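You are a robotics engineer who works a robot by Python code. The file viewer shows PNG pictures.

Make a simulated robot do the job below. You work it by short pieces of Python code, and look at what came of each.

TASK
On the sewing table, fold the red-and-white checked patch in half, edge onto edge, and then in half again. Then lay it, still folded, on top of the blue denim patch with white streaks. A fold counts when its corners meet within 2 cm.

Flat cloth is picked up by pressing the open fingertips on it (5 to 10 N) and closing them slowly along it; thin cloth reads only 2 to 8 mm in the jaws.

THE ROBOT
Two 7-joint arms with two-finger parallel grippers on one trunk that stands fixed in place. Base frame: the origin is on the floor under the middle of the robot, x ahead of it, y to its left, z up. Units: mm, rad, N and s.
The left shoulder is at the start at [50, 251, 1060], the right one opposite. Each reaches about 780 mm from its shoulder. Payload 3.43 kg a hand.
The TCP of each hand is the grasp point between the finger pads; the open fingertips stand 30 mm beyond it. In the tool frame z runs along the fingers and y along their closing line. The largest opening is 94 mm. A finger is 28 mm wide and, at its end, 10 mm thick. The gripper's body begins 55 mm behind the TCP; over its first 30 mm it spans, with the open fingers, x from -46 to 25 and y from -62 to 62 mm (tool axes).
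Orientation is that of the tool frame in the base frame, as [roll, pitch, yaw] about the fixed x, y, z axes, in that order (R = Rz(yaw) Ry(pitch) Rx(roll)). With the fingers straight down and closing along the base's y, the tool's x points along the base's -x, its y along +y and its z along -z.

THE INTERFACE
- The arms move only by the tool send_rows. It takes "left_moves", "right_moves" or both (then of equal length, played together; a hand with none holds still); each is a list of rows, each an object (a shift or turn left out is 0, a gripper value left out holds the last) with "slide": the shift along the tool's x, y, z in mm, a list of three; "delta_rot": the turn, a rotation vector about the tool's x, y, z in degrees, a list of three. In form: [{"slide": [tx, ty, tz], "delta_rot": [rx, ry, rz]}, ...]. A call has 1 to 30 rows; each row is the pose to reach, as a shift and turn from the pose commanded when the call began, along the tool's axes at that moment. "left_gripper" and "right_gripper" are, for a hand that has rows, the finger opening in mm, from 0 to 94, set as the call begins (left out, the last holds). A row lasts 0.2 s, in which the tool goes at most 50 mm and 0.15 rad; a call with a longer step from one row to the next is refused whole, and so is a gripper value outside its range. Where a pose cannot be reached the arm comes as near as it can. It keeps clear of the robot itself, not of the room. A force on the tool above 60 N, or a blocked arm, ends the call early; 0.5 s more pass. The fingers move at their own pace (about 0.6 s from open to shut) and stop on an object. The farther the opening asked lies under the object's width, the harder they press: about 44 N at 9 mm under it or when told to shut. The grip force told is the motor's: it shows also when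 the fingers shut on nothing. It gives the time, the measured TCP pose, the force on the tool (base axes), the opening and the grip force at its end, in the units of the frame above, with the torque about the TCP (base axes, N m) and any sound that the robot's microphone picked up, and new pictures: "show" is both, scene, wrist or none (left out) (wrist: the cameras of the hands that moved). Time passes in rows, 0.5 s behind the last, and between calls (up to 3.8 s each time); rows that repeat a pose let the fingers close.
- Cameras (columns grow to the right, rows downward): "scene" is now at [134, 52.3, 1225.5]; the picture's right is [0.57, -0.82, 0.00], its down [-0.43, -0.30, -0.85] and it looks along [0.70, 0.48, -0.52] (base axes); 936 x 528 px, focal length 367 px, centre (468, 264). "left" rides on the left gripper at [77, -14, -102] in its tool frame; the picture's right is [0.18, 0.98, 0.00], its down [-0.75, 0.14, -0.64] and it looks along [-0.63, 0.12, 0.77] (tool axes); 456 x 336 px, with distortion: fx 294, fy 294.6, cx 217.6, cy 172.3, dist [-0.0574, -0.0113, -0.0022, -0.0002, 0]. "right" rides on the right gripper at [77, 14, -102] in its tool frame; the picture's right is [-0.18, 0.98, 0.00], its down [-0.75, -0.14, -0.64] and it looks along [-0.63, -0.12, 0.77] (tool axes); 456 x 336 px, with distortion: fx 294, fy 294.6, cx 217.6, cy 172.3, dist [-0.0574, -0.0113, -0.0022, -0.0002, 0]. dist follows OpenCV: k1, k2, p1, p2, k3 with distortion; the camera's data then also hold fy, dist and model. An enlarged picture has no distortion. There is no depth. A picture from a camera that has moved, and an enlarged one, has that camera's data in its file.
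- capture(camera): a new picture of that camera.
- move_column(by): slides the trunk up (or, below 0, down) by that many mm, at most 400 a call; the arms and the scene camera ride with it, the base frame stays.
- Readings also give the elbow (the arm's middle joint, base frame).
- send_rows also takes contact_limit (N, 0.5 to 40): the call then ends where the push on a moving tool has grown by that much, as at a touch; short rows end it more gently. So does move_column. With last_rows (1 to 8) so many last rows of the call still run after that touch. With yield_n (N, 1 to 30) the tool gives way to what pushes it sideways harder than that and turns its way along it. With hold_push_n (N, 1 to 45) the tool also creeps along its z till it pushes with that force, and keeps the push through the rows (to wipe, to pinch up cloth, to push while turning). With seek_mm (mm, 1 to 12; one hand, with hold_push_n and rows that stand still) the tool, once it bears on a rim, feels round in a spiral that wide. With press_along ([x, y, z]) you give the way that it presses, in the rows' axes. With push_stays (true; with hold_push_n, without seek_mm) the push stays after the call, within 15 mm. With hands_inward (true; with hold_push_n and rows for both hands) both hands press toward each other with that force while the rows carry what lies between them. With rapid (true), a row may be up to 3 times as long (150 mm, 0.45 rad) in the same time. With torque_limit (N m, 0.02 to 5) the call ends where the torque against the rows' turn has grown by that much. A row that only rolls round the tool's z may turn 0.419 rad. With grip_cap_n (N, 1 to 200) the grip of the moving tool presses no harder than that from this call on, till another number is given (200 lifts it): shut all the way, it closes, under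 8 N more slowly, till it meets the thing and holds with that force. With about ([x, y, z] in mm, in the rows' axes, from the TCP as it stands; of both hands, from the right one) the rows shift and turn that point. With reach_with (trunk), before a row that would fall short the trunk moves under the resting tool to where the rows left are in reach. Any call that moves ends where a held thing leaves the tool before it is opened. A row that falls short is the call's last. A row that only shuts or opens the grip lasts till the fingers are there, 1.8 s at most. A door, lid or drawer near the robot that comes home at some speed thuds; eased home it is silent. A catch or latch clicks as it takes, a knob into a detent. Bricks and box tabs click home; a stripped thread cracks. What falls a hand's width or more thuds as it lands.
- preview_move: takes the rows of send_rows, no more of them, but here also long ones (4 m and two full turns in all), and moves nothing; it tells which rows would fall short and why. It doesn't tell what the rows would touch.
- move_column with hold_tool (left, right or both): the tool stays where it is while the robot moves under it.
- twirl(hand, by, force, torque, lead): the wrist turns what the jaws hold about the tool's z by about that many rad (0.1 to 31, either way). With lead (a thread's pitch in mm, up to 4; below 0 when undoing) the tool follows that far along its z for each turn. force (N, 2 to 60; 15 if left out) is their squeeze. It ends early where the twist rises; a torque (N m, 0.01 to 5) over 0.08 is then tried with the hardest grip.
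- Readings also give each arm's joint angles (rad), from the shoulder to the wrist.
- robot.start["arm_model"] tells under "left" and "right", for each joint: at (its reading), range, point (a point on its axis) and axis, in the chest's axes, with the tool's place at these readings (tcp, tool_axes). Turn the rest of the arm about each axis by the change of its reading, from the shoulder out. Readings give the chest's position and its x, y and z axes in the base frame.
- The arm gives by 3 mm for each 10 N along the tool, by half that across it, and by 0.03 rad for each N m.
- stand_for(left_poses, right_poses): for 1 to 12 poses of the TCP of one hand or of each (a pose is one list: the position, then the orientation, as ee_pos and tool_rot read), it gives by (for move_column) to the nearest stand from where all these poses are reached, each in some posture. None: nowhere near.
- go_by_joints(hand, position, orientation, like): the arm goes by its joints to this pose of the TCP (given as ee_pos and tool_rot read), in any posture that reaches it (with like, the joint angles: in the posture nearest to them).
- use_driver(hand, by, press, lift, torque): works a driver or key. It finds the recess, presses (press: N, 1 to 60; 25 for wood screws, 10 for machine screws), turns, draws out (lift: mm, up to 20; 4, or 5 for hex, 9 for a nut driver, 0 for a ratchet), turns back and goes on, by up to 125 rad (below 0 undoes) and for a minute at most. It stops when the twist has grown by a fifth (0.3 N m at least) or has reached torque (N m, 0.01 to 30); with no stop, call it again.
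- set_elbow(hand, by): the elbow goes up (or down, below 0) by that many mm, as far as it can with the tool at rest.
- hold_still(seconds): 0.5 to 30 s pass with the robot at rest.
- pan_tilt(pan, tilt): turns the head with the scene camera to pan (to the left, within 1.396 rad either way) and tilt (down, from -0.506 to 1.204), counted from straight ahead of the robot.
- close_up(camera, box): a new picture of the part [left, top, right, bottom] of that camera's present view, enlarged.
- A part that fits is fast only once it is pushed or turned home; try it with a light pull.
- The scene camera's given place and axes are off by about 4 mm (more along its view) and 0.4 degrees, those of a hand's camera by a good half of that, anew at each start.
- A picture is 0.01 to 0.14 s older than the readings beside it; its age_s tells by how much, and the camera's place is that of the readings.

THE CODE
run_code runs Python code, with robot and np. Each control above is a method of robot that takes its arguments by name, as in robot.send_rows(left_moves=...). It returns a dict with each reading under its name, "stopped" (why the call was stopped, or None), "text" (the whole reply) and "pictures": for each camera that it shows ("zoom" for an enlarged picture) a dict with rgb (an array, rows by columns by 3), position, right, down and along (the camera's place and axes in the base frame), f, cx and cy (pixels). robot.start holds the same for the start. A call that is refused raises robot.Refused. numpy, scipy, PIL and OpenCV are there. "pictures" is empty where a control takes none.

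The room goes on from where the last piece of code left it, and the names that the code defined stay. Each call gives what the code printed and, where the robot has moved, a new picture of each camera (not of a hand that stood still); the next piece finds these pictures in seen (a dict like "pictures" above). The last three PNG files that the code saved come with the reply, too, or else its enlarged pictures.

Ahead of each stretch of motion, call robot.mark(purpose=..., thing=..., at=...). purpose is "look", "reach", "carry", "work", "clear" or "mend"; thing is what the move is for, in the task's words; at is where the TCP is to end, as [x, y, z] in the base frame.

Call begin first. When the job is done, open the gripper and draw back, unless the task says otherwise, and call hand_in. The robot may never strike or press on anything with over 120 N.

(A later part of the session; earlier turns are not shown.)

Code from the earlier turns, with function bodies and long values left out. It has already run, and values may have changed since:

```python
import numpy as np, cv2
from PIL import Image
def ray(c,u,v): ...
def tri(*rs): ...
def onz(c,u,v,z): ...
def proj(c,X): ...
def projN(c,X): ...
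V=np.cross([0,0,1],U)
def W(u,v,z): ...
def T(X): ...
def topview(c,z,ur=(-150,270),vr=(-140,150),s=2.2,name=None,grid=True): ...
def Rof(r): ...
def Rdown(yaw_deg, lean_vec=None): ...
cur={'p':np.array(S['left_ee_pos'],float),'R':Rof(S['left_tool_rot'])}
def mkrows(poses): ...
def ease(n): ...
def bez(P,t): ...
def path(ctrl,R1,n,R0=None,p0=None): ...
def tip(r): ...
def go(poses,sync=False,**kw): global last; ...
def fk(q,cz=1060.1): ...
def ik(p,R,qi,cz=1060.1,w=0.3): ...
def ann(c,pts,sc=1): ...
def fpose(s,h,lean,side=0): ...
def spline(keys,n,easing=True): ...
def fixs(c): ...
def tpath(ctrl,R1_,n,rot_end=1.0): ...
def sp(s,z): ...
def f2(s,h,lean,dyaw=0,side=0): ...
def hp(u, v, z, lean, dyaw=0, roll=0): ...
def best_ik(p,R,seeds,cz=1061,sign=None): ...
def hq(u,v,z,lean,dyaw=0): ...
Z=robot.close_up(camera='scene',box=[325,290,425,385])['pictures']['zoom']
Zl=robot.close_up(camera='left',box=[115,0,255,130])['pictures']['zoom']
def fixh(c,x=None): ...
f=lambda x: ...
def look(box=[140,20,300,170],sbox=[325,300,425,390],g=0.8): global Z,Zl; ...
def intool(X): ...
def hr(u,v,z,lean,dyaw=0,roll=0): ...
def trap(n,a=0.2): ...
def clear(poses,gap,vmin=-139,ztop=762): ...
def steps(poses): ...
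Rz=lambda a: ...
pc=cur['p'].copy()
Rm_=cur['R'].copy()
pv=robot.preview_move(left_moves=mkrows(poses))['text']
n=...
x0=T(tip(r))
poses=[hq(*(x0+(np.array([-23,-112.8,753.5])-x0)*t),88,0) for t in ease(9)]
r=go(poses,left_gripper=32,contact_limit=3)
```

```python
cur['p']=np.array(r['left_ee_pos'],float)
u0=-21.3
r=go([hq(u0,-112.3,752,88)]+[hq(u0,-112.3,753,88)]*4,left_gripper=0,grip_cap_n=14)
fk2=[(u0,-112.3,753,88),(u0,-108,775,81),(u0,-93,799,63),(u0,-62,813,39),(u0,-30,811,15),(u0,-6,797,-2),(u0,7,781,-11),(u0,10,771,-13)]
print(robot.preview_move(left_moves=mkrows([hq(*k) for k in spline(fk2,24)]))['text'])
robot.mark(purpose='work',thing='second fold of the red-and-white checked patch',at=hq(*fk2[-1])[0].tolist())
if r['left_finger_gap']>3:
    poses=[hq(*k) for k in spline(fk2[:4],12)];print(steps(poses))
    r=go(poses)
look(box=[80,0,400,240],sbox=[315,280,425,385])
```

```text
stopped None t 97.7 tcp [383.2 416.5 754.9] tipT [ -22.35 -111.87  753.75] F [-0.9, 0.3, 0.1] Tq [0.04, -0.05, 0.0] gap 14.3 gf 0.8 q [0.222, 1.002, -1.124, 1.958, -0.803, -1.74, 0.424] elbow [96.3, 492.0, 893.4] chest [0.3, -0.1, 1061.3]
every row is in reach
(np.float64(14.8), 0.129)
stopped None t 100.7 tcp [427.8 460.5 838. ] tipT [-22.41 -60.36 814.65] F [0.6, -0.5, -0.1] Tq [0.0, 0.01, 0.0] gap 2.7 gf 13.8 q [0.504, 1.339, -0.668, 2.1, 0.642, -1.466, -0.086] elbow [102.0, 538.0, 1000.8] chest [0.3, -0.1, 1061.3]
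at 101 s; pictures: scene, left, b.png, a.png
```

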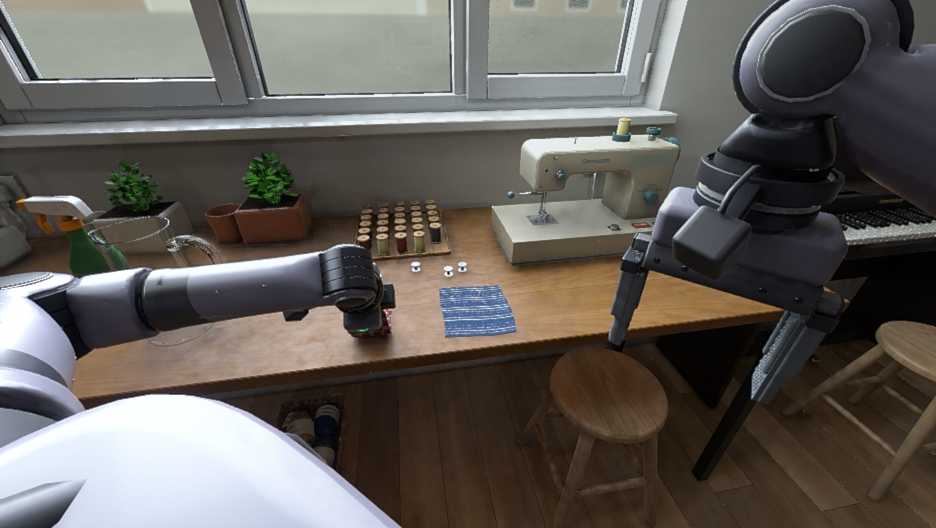

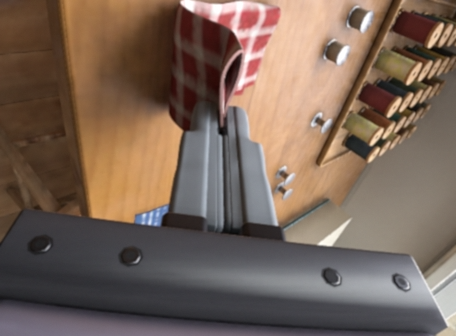

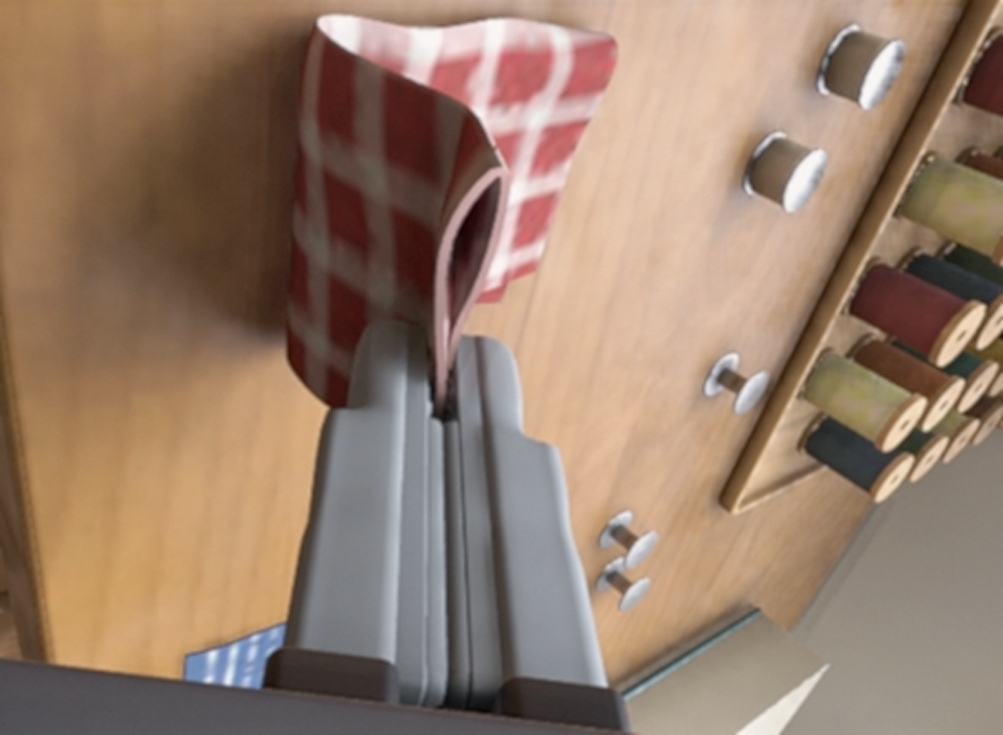

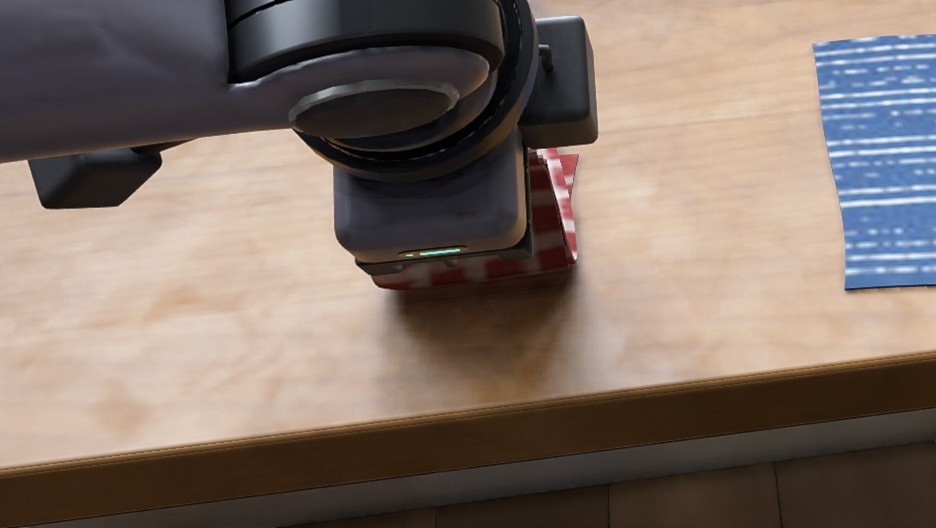

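```python
cur['p']=np.array(r['left_ee_pos'],float)
x0=T(tip(r))
poses=[hq(*k) for k in spline([(x0[0],x0[1],x0[2],39),(-22.5,-30,811,15),(-23,-8,798,-1),(-23,2,786,-8)],11)];print(steps(poses))
r=go(poses)
look(box=[80,0,400,240],sbox=[325,285,425,365])
topview(fixs(Z),752,ur=(-120,80),vr=(-120,100),s=3,name='t2.png');
```

```text
(np.float64(13.1), 0.121)
stopped None t 103.3 tcp [487.1 519.6 814.4] tipT [-23.01   0.17 784.72] F [0.4, 0.5, 0.1] Tq [0.02, -0.03, -0.03] gap 2.7 gf 13.9 q [1.03, 0.894, -0.679, 0.92, 1.117, -1.822, -0.937] elbow [224.8, 476.8, 971.8] chest [0.3, -0.1, 1061.3]
at 103 s; pictures: scene, left, b.png, a.png, t2.png
```

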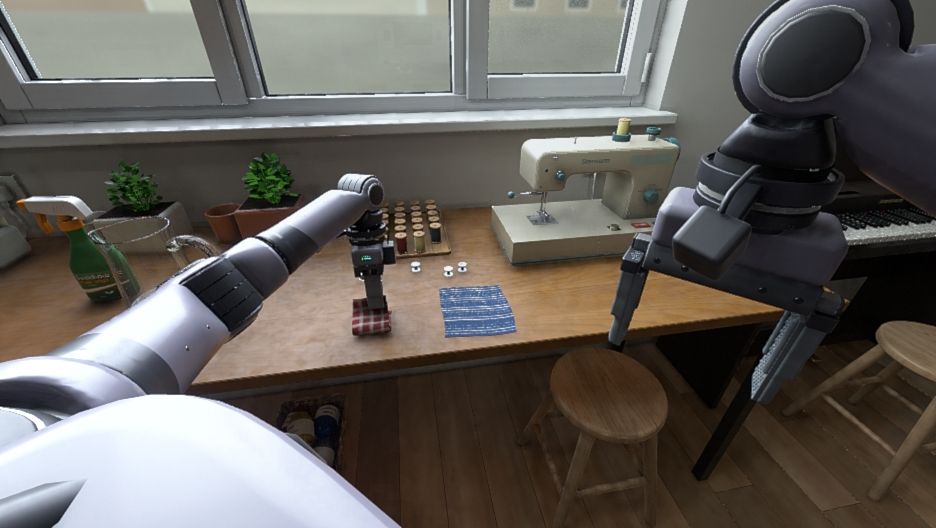

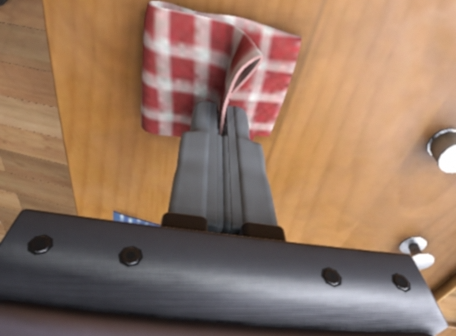

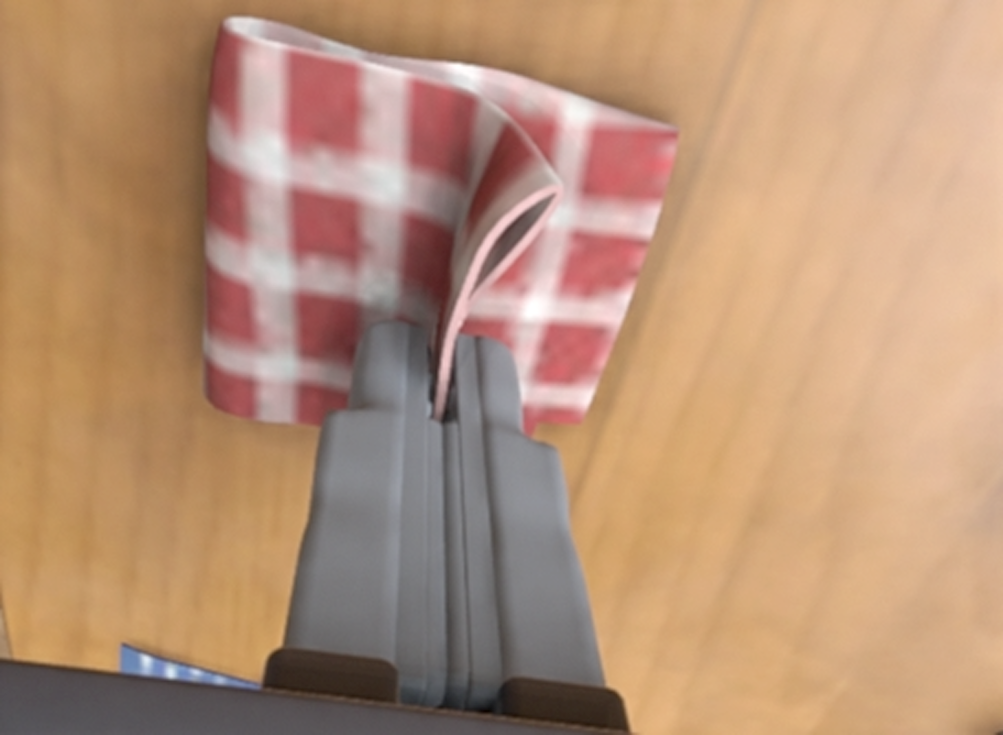

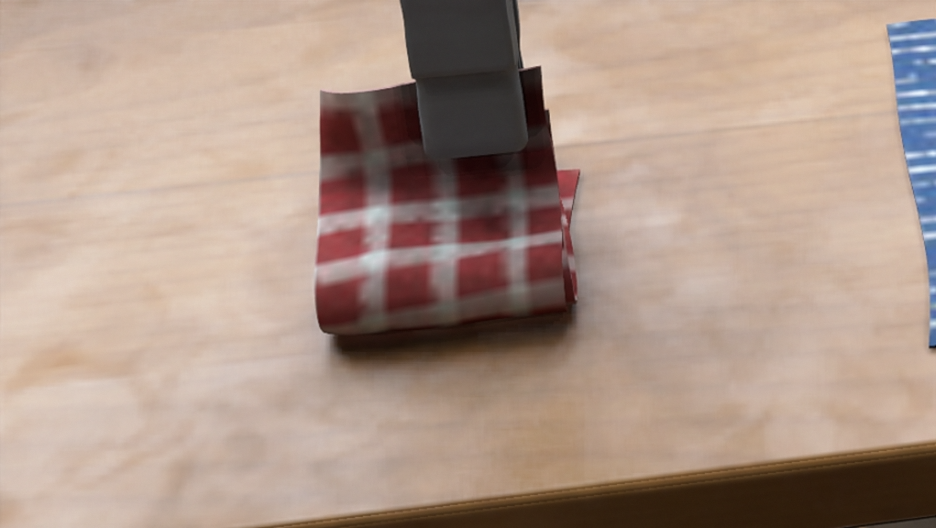

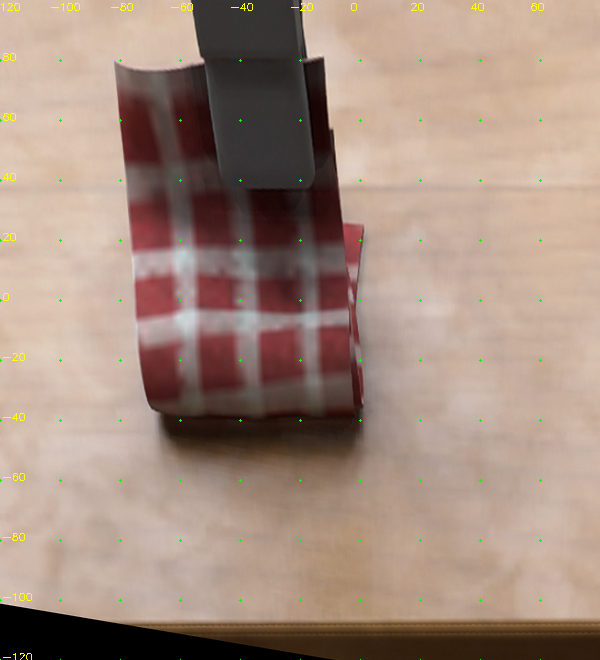

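```python
pts3={}
for n,a,b in [('s3a',(265,165),(377,262)),('s3b',(272,268),(445,250)),('s3c',(277,368),(517,243)),('s2a',(385,185),(378,218)),('s2b',(385,292),(445,212)),('creasecorner',(560,188),(320,90))]:
    X,e=tri(ray(fixh(Zl),a[0]/2.2,a[1]/2.2),ray(fixs(Z),*b));print(n,T(X),np.round(e,1))
print('Tfar',T(onz(fixh(Zl),583/2.2,422/2.2,754.5)),'crease far',T(onz(fixh(Zl),678/2.2,130/2.2,756)),'Bfar',T(onz(fixs(Z),580,169,751.5)),T(onz(fixh(Zl),533/2.2,434/2.2,751.5)))
print('fold line',T(onz(fixh(Zl),205/2.2,380/2.2,758)),T(onz(fixh(Zl),208/2.2,130/2.2,758)))
```

```text
s3a [-51.72 -33.   772.82] [0.1 0.1]
s3b [-33.88 -30.57 772.04] [0.5 0.5]
s3c [-13.91 -28.68 770.31] [0.2 0.2]
s2a [-53.07 -13.52 772.67] [0.1 0.1]
s2b [-34.56 -11.04 770.36] [0.3 0.3]
creasecorner [-67.14  11.76 801.33] [0.1 0.1]
Tfar [ -9.36  32.44 754.5 ] crease far [-67.35  30.55 756.  ] Bfar [  1.1   25.74 751.5 ] [ -1.88  23.62 751.5 ]
fold line [  0.24 -46.74 758.  ] [-50.03 -47.44 758.  ]
at 103 s; pictures: none, as the robot has not moved
```

```python
cur['p']=np.array(r['left_ee_pos'],float)
robot.mark(purpose='clear',thing='twice folded red-and-white checked patch',at=hq(-26,0,800,-3)[0].tolist())
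r=go([hq(-24,0,783.5,-9),hq(-25,0,783,-9)],)
r=go([hq(-25,0,783,-9)]*4+[hq(-25,0,786,-8),hq(-25.5,0,792,-6),hq(-26,0,798,-4),hq(-26,0,800,-3)],left_gripper=80)
look(box=[100,0,360,200],sbox=[330,290,420,355])
topview(fixh(robot.capture(camera='left')['pictures']['left']),756,ur=(-120,80),vr=(-120,100),s=3,name='t2.png');
```

```text
stopped None t 104.0 tcp [485.8 520.2 813.9] tipT [-24.43  -0.72 784.28] F [-0.7, -0.1, 0.1] Tq [0.0, -0.03, 0.02] gap 2.7 gf 13.9 q [1.037, 0.888, -0.682, 0.895, 1.117, -1.829, -0.953] elbow [226.1, 473.0, 976.1] chest [0.2, -0.1, 1061.3]
stopped None t 107.2 tcp [482.3 521.7 831.3] tipT [-27.8    0.93 801.34] F [0.3, -0.4, 0.2] Tq [-0.01, 0.01, 0.01] gap 79.6 gf 0.0 q [0.977, 0.965, -0.649, 1.091, 1.124, -1.803, -0.862] elbow [208.8, 487.2, 975.5] chest [0.3, -0.1, 1061.3]
at 107 s; pictures: scene, left, b.png, a.png, t2.png
```

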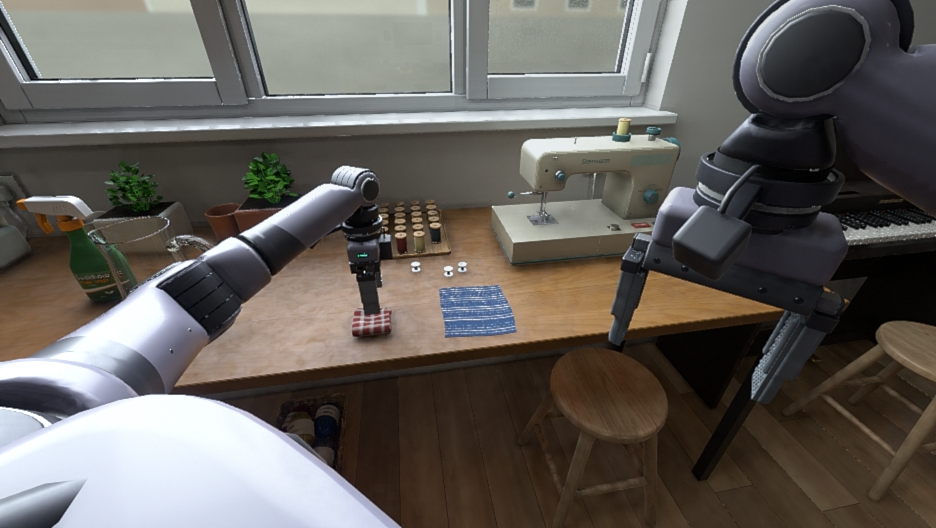

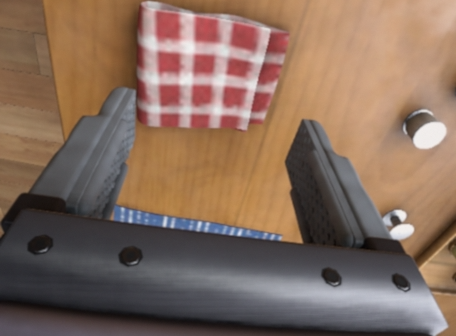

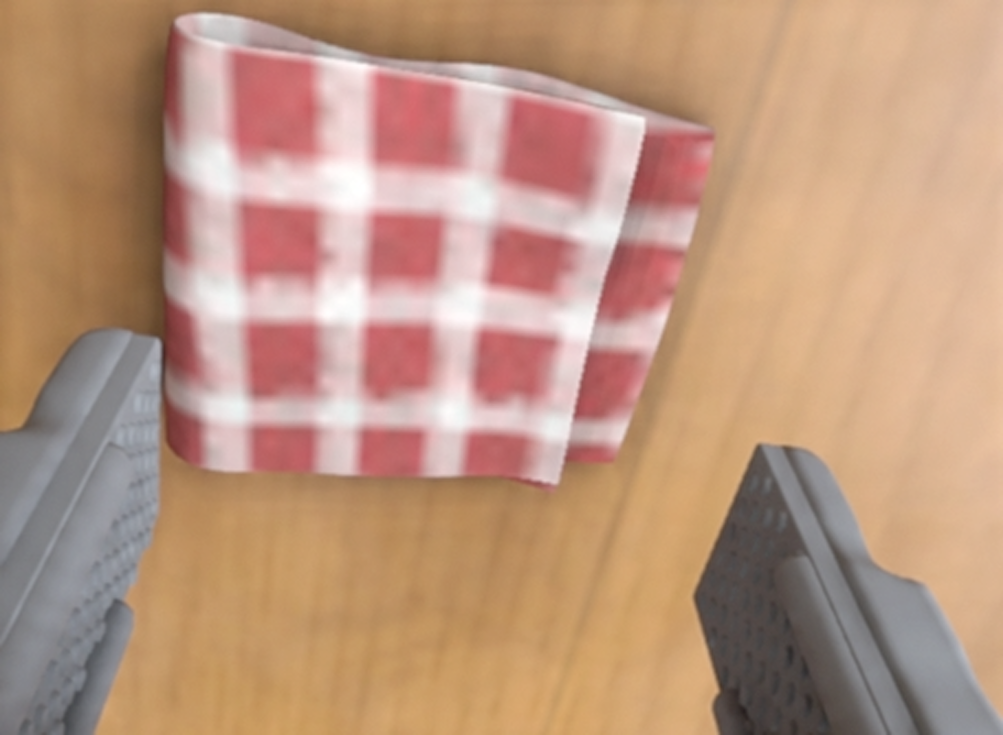

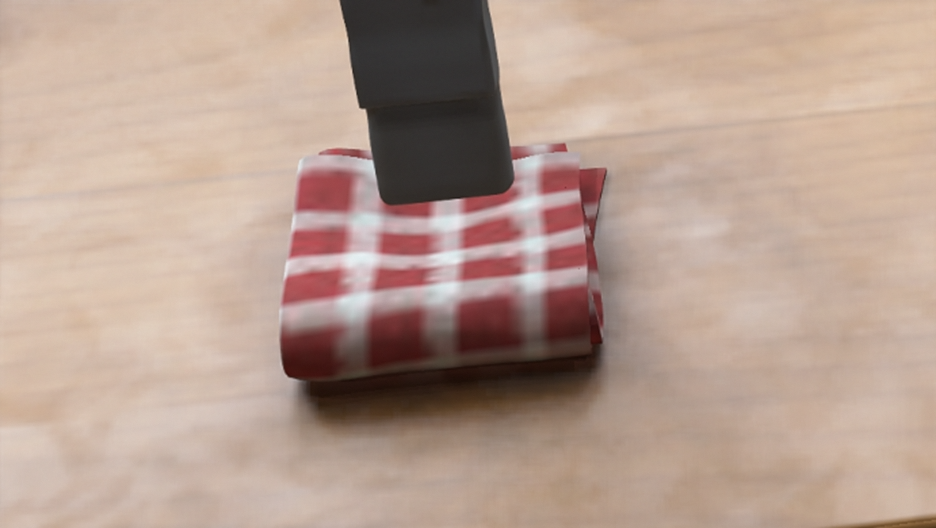

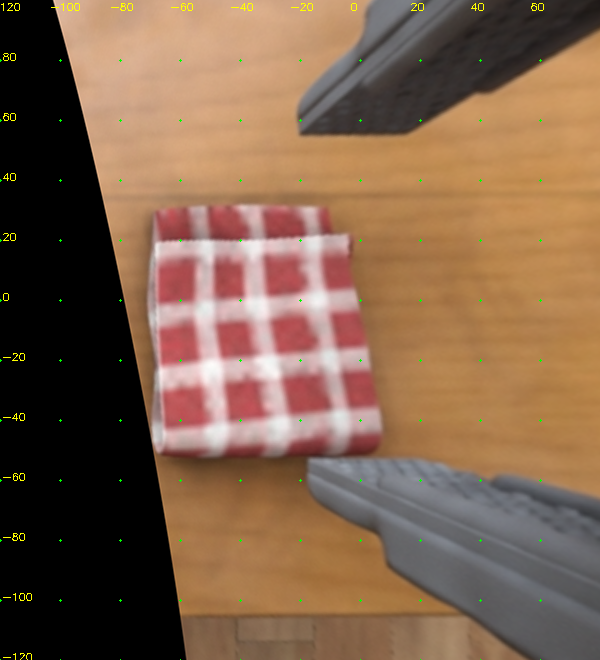

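```python
Z0=Z;Zl0=Zl
print("B'",T(tri(ray(fixh(Zl),559/2.2,485/2.2),ray(fixs(Z),580,154))[0]),'Tfar',T(tri(ray(fixh(Zl),613/2.2,461/2.2),ray(fixs(Z),567,143))[0]),'Bfar',T(onz(fixs(Z),607,168,751.5)),'crease corner',T(tri(ray(fixh(Zl),645/2.2,118/2.2),ray(fixs(Z),300,157))[0]))
print('Bfar proj',proj(fixh(Zl),W(1,25,751.5))*2.2)
Zs=robot.close_up(camera='scene',box=[372,303,402,338])['pictures']['zoom']
Image.fromarray((255*(cv2.resize(Zs['rgb'],None,fx=1.4,fy=1.4,interpolation=cv2.INTER_CUBIC)/255.)**0.65).astype('u1')).save('a.png')
Zh=robot.close_up(camera='left',box=[205,95,285,150])['pictures']['zoom']
Image.fromarray(cv2.resize(Zh['rgb'],None,fx=2.4,fy=2.4,interpolation=cv2.INTER_CUBIC)).save('b.png')
```

```text
B' [ -4.73  22.6  758.58] Tfar [ -9.01  32.13 754.51] Bfar [  1.38  25.45 751.5 ] crease corner [-70.32  17.62 770.46]
Bfar proj [563.75 495.52]
at 107 s; pictures: a.png, b.png
```

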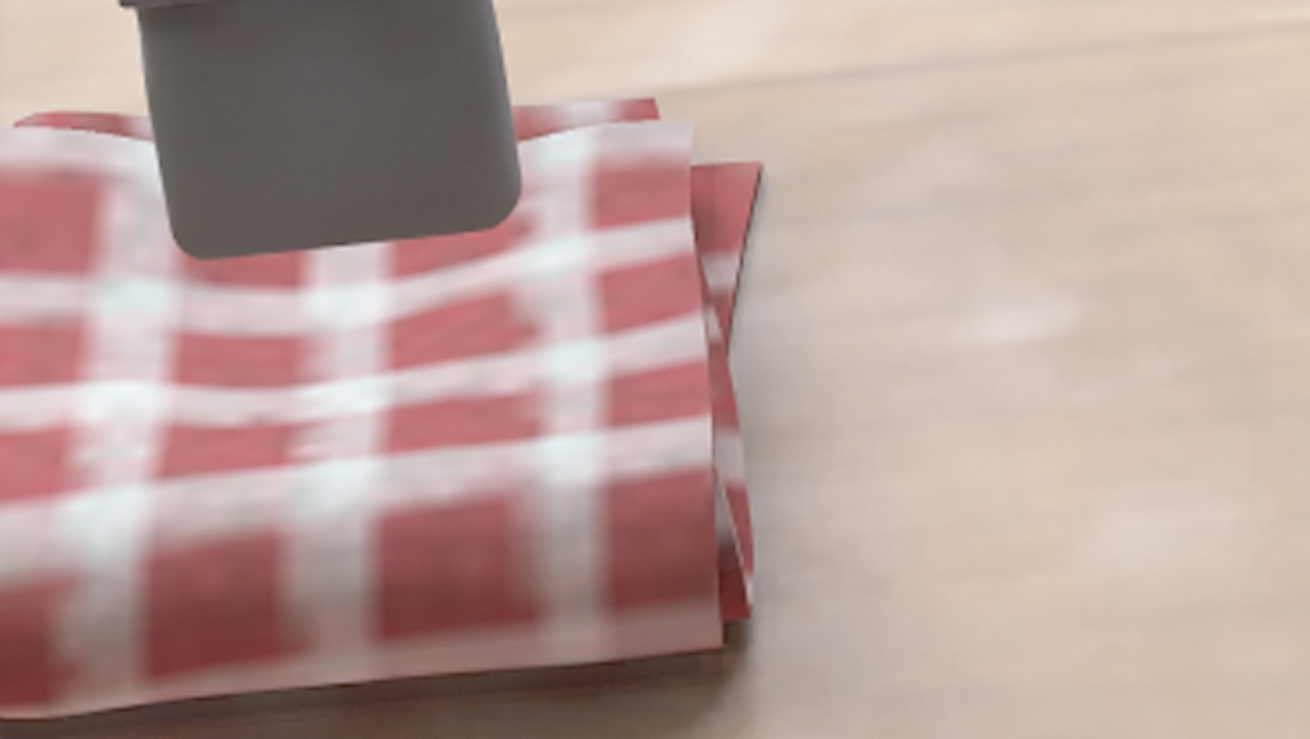

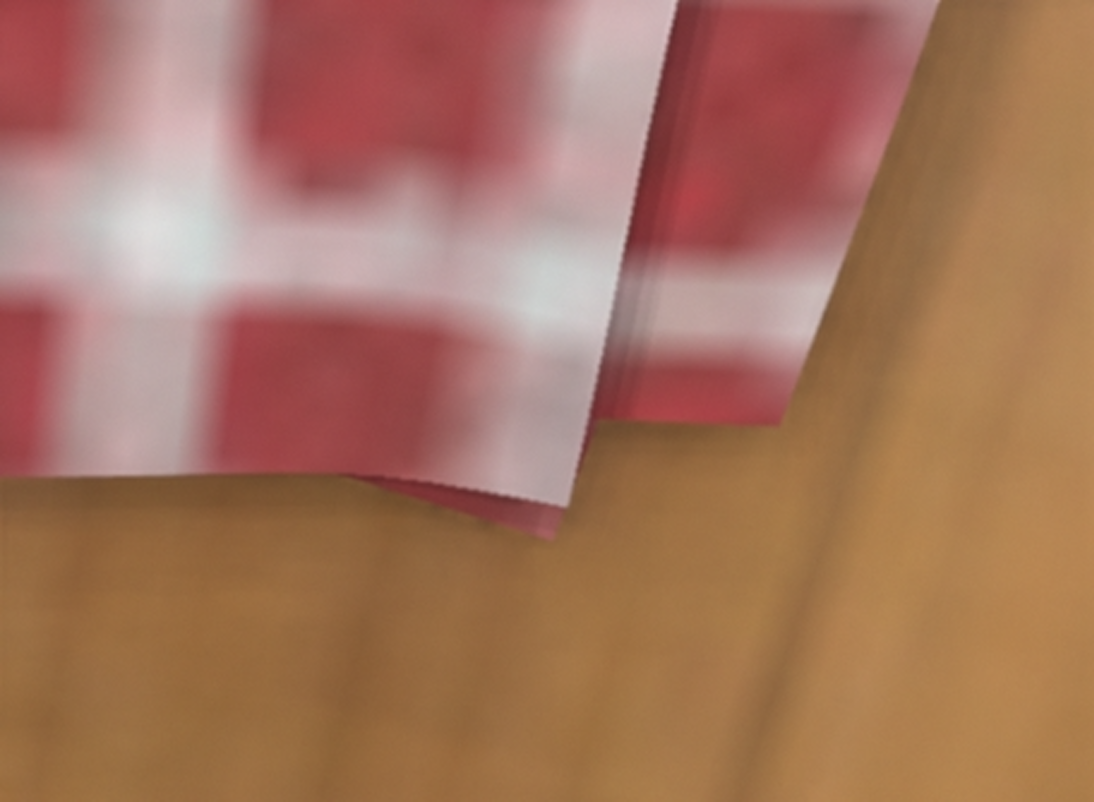

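```python
cur['p']=np.array(r['left_ee_pos'],float)
robot.mark(purpose='work',thing='second fold of the red-and-white checked patch, pressed flat',at=hq(-33,14,762,0)[0].tolist())
x0=T(tip(r))
keys=[(x0[0],x0[1],x0[2],-3),(-32,4,785,0),(-33,6,774,0),(-33,10,767,0),(-33,14,762.5,0)]
r=go([hq(*k) for k in spline(keys,10)],contact_limit=3)
look(box=[100,0,360,200],sbox=[330,290,420,355])
topview(fixh(robot.capture(camera='left')['pictures']['left']),757,ur=(-120,80),vr=(-120,100),s=3,name='t2.png');
```

```text
stopped None t 109.6 tcp [486.4 531.7 792.2] tipT [-32.03  12.36 762.2 ] F [-0.9, 0.1, 0.1] Tq [0.02, -0.04, -0.03] gap 79.6 gf 0.2 q [0.904, 0.958, -0.654, 1.058, 1.091, -1.674, -0.892] elbow [201.2, 488.0, 964.3] chest [0.3, -0.1, 1061.3]
at 110 s; pictures: scene, left, b.png, a.png, t2.png
```

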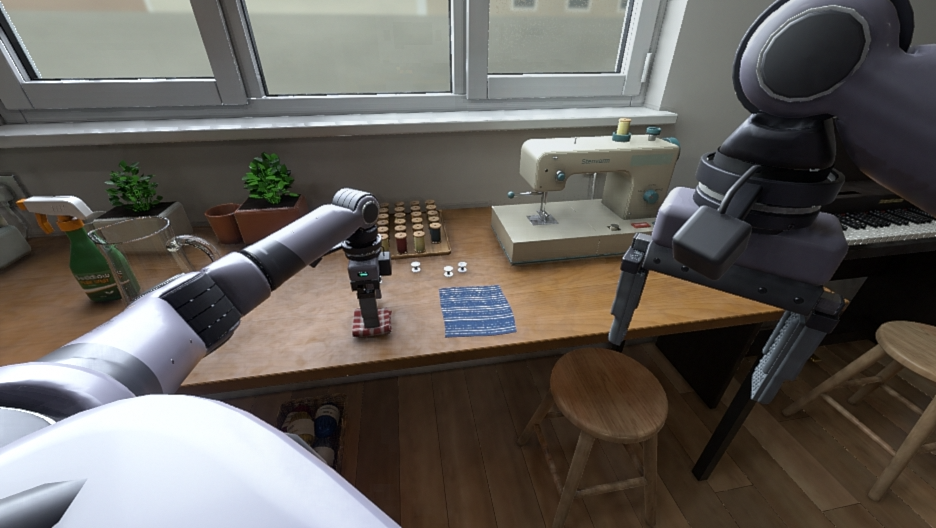

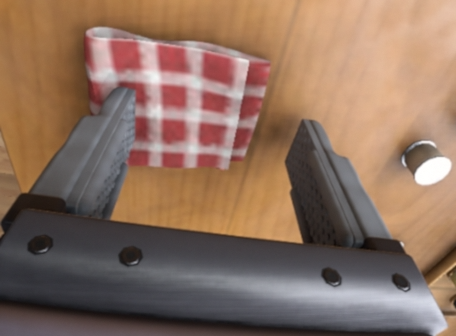

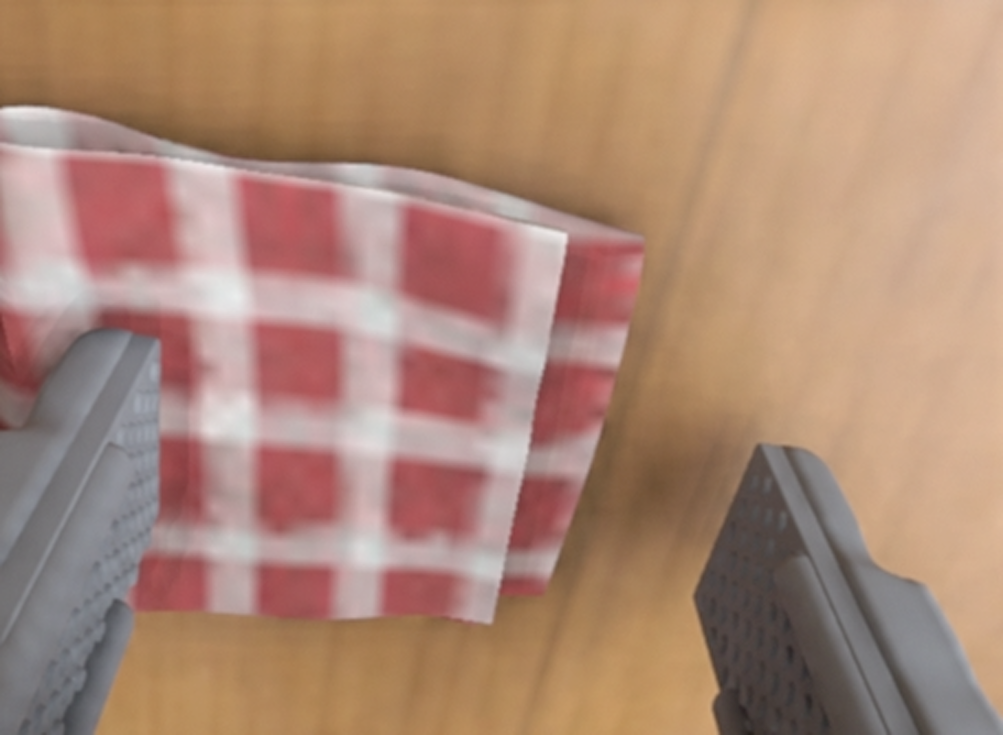

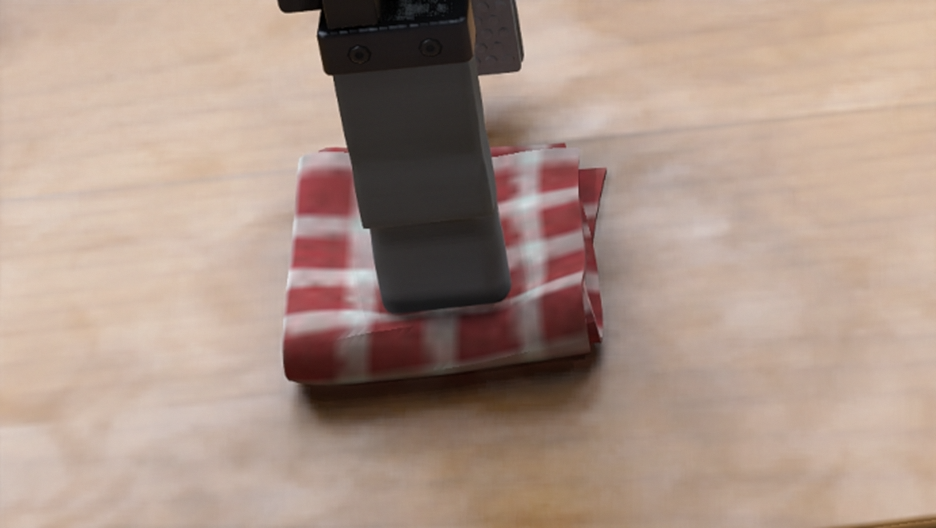

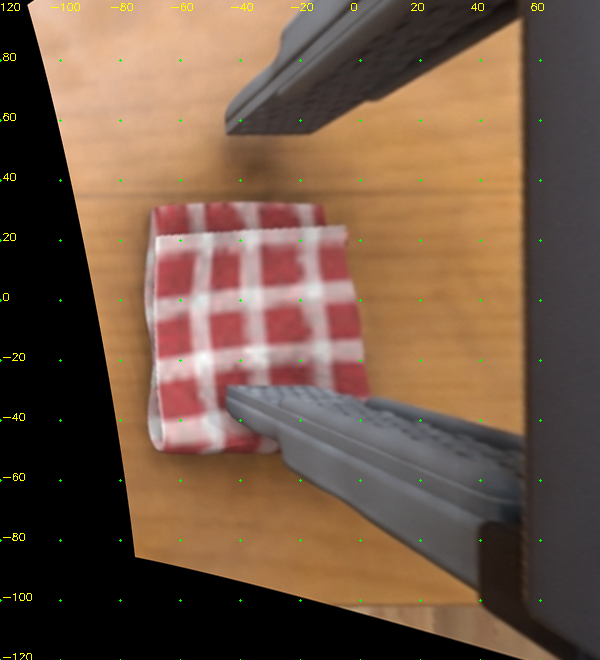

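```python
cur['p']=np.array(r['left_ee_pos'],float)
x0=T(tip(r))
r=go([hq(x0[0],x0[1]+d,x0[2]-h,0) for d,h in ((0.5,0.6),(2,1.1),(4,1.3),(6,1.3),(7,1.3))],contact_limit=2)
look(box=[70,0,330,200],sbox=[330,290,420,355])
topview(fixh(robot.capture(camera='left')['pictures']['left']),757,ur=(-120,80),vr=(-120,100),s=3,name='t2.png');
```

```text
stopped None t 111.0 tcp [490.5 535.8 791.1] tipT [-32.08  18.16 761.1 ] F [0.2, -0.1, -1.3] Tq [0.0, 0.0, 0.04] gap 79.6 gf 0.0 q [0.93, 0.937, -0.661, 1.002, 1.075, -1.667, -0.922] elbow [208.6, 481.8, 960.2] chest [0.3, -0.1, 1061.3]
at 111 s; pictures: scene, left, b.png, a.png, t2.png
```

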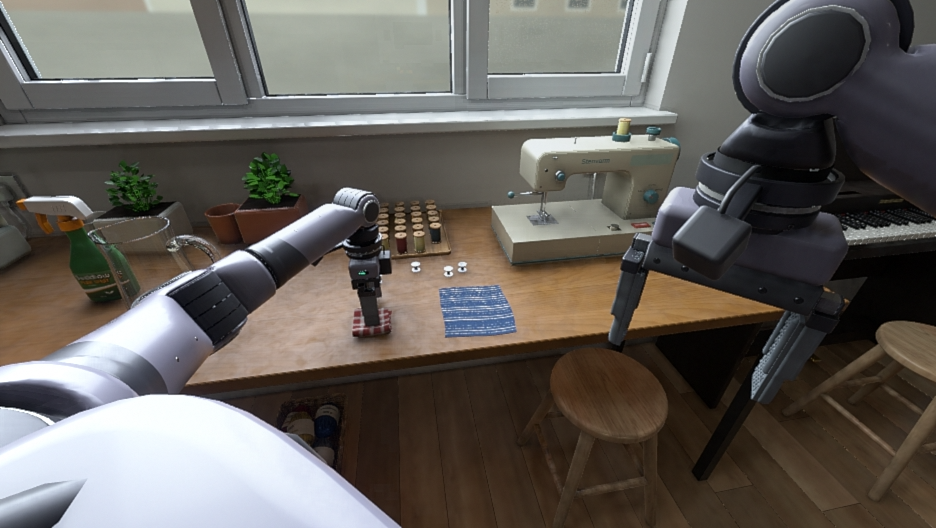

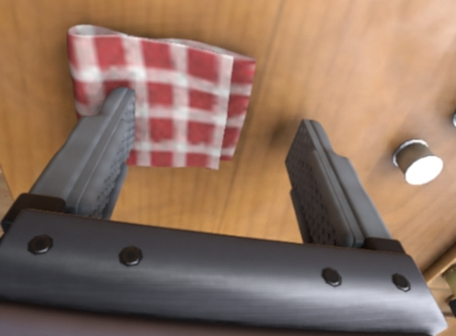

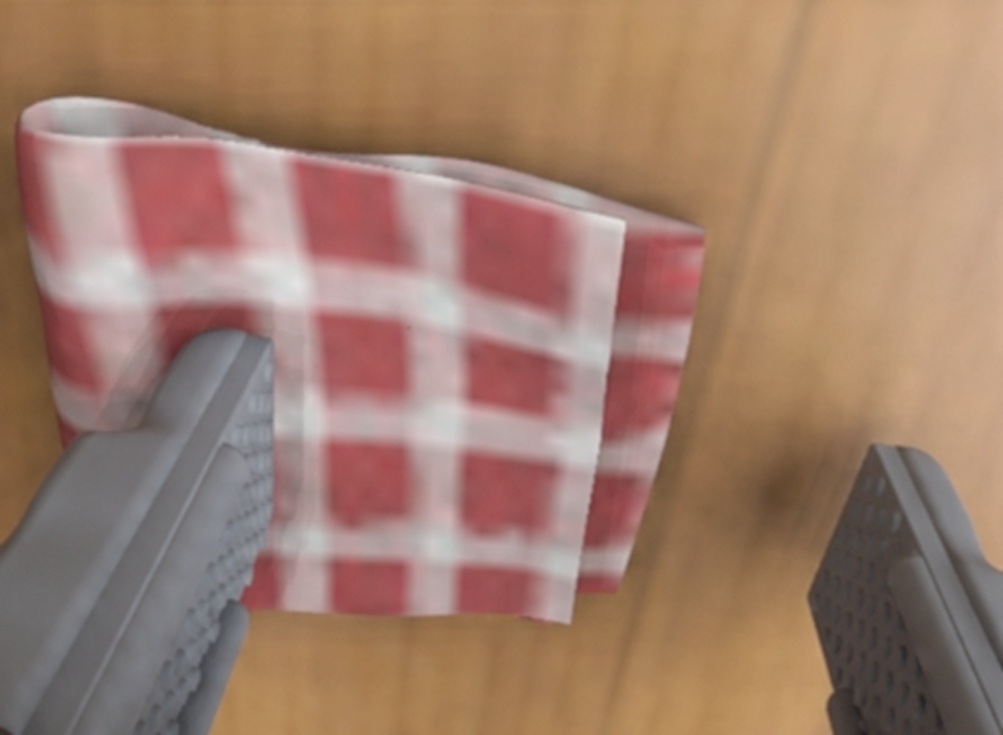

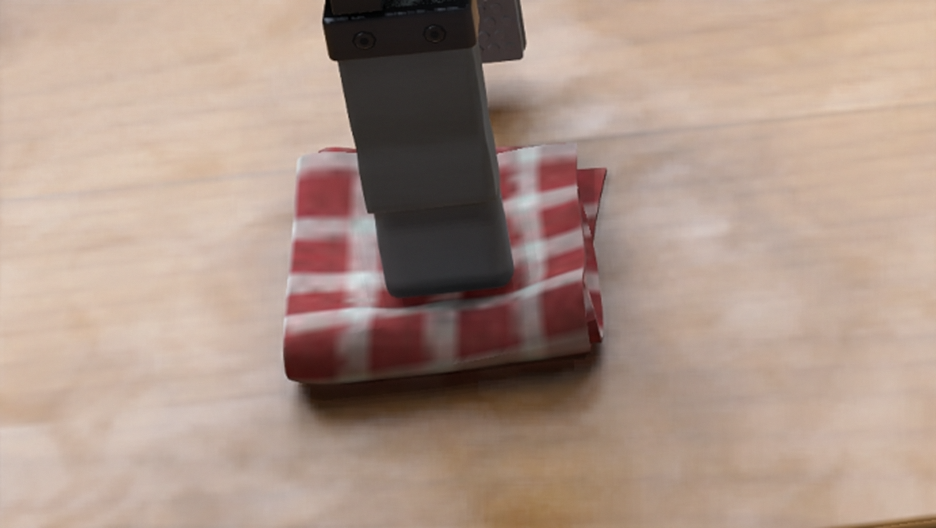

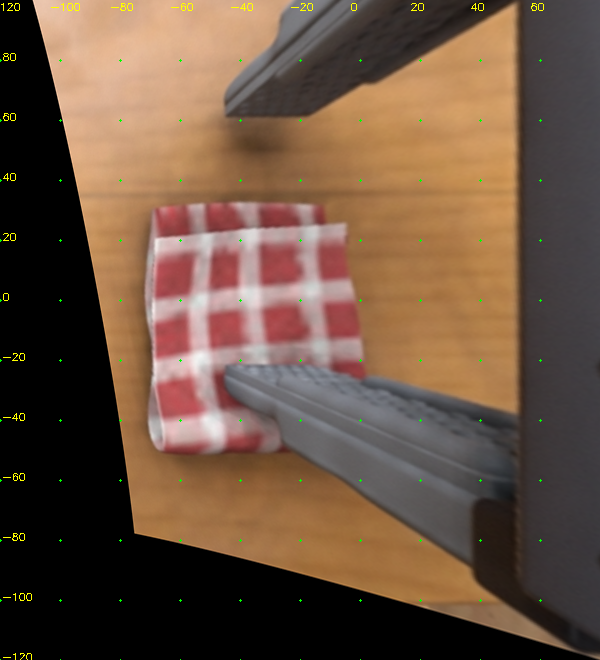

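```python
cur['p']=np.array(r['left_ee_pos'],float)
x0=T(tip(r))
robot.mark(purpose='reach',thing='twice folded red-and-white checked patch',at=hq(-40,-4,758,0)[0].tolist())
r=go([hq(x0[0],x0[1],x0[2]+h,0) for h in (3,9,15)]+[hq(-34,15,781,0)])
r=go([hq(*k,0) for k in spline([(-34,15,781),(-38,4,783),(-40,-4,778),(-40,-4,772)],7)],left_gripper=26)
cur['p']=np.array(r['left_ee_pos'],float)
if r['left_finger_gap']<28:
    r=go([hq(-40,-4,z,0) for z in (768,764,761,759,757,755,753,751)],contact_limit=2)
look(box=[70,0,330,200],sbox=[330,290,420,355])
```

```text
stopped None t 112.2 tcp [488.7 535.6 811. ] tipT [-33.2   16.74 781.  ] F [0.1, -0.9, -0.4] Tq [-0.01, 0.01, 0.01] gap 79.6 gf 0.0 q [0.944, 0.962, -0.651, 1.052, 1.086, -1.714, -0.901] elbow [203.0, 491.1, 970.8] chest [0.4, -0.1, 1061.3]
stopped None t 114.0 tcp [470.5 525.9 801.4] tipT [-39.03  -2.86 771.4 ] F [0.1, 1.0, -0.4] Tq [0.01, 0.0, -0.01] gap 56.9 gf 0.2 q [0.857, 1.03, -0.656, 1.189, 1.15, -1.681, -0.822] elbow [184.4, 499.8, 970.7] chest [-0.6, -0.0, 1063.1]
at 115 s; pictures: scene, left, b.png, a.png
```

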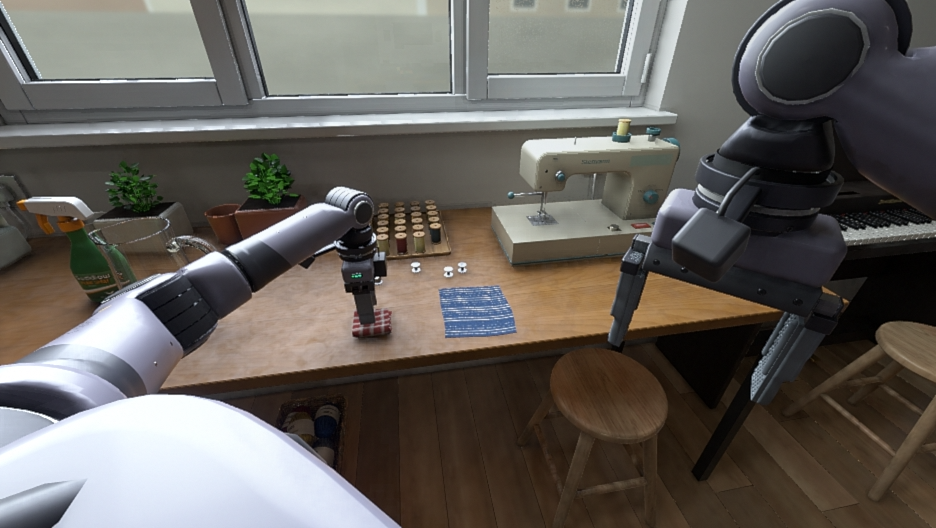

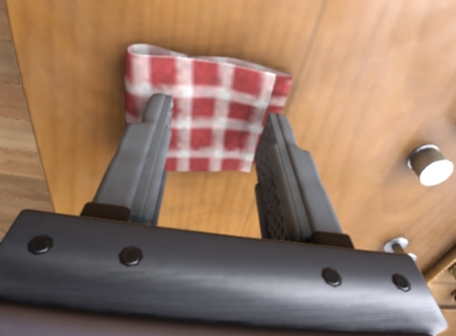

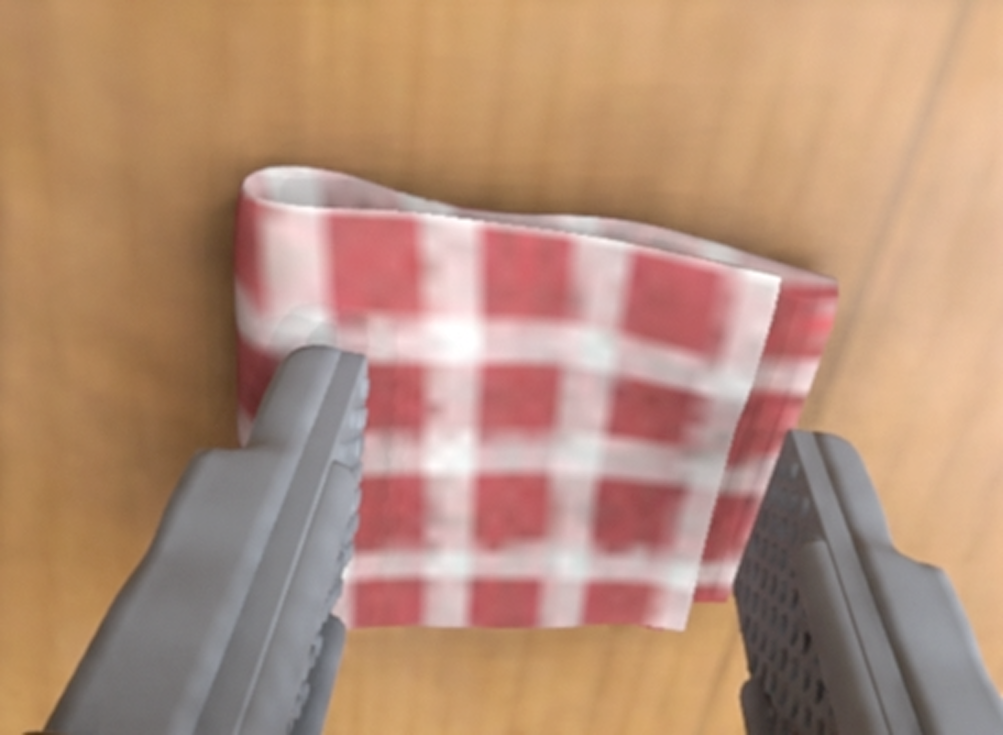

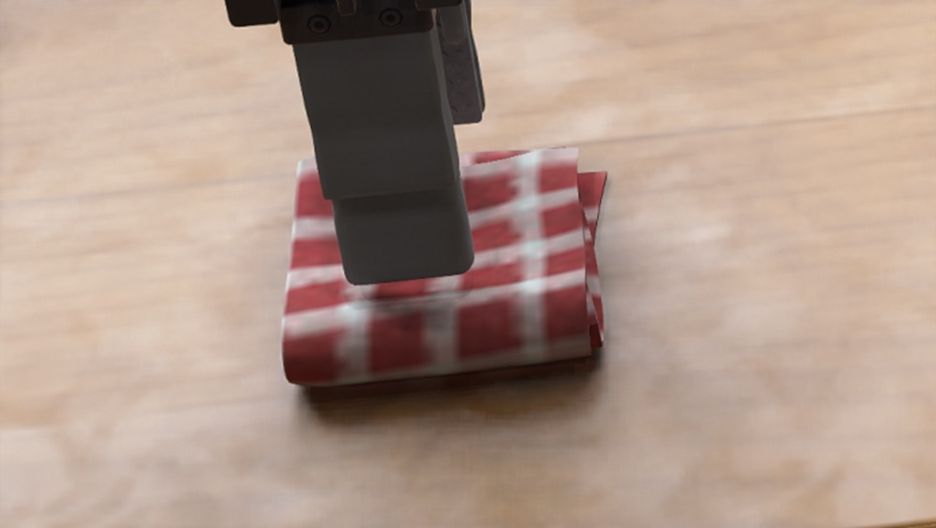

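```python
r=go([hq(-40,-4,z,0) for z in (771,770,768)],left_gripper=26,grip_cap_n=200)
assert r['left_finger_gap']<28
r=go([hq(-40,-4,z,0) for z in (764,761,759,757,755,753,751)],contact_limit=2)
assert r['stopped']
pc=cur['p'].copy()-[0,0,0.3];cur['p']=pc.copy();Rm_=cur['R'].copy()
tgt=W(-32,-96,pc[2])
robot.mark(purpose='carry',thing='twice folded red-and-white checked patch, slid to the table edge to be taken up',at=tgt.tolist())
n=20;poses=[]
for i in range(1,n+1):
    t=i/n
    s=0.5-0.5*np.cos(np.pi*np.clip((t-0.05)/0.95,0,1))
    ang=np.interp(t,[0,0.08,0.2,0.72,0.85,1],[0,1,12,83,90,90])
    poses.append((pc+(tgt-pc)*s,Rz(-ang)@Rm_))
print(steps(poses))
r=go(poses,hold_push_n=4,sync=True)
look(box=[70,0,380,220],sbox=[325,315,425,385])
topview(fixh(robot.capture(camera='left')['pictures']['left']),757,ur=(-120,80),vr=(-160,20),s=3.5,name='t2.png');
```

```text
stopped None t 116.6 tcp [468.9 527.1 798.2] tipT [-41.01  -3.2  768.2 ] F [-0.3, 0.1, -0.2] Tq [0.04, 0.01, 0.0] gap 25.6 gf 0.1 q [0.841, 1.037, -0.653, 1.196, 1.154, -1.672, -0.822] elbow [183.8, 501.9, 970.1] chest [-0.6, -0.0, 1063.1]
stopped stopped in row 7 (left hand): the force on the tool changed by as much as was asked; the commanded pose now lies on the row's line, as far along as the tool got t 118.6 tcp [468.9 526.5 784.9] tipT [-40.58  -3.58 754.9 ] F [-0.2, -0.4, 2.3] Tq [-0.01, -0.05, 0.0] gap 25.6 gf 0.1 q [0.82, 1.025, -0.656, 1.18, 1.147, -1.641, -0.827] elbow [183.2, 496.7, 963.3] chest [-0.7, -0.1, 1063.1]
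(np.float64(7.7), 0.119)
stopped None t 123.0 tcp [409.7 454.3 784.7] tipT [-30.63 -96.54 754.7 ] F [1.6, 0.4, 3.7] Tq [0.0, -0.11, 0.02] gap 25.6 gf 0.0 q [0.653, 1.227, -0.721, 1.663, 1.3, -1.562, -2.049] elbow [129.4, 525.8, 983.3] chest [-0.8, -0.2, 1063.1]
at 123 s; pictures: scene, left, b.png, a.png, t2.png
```

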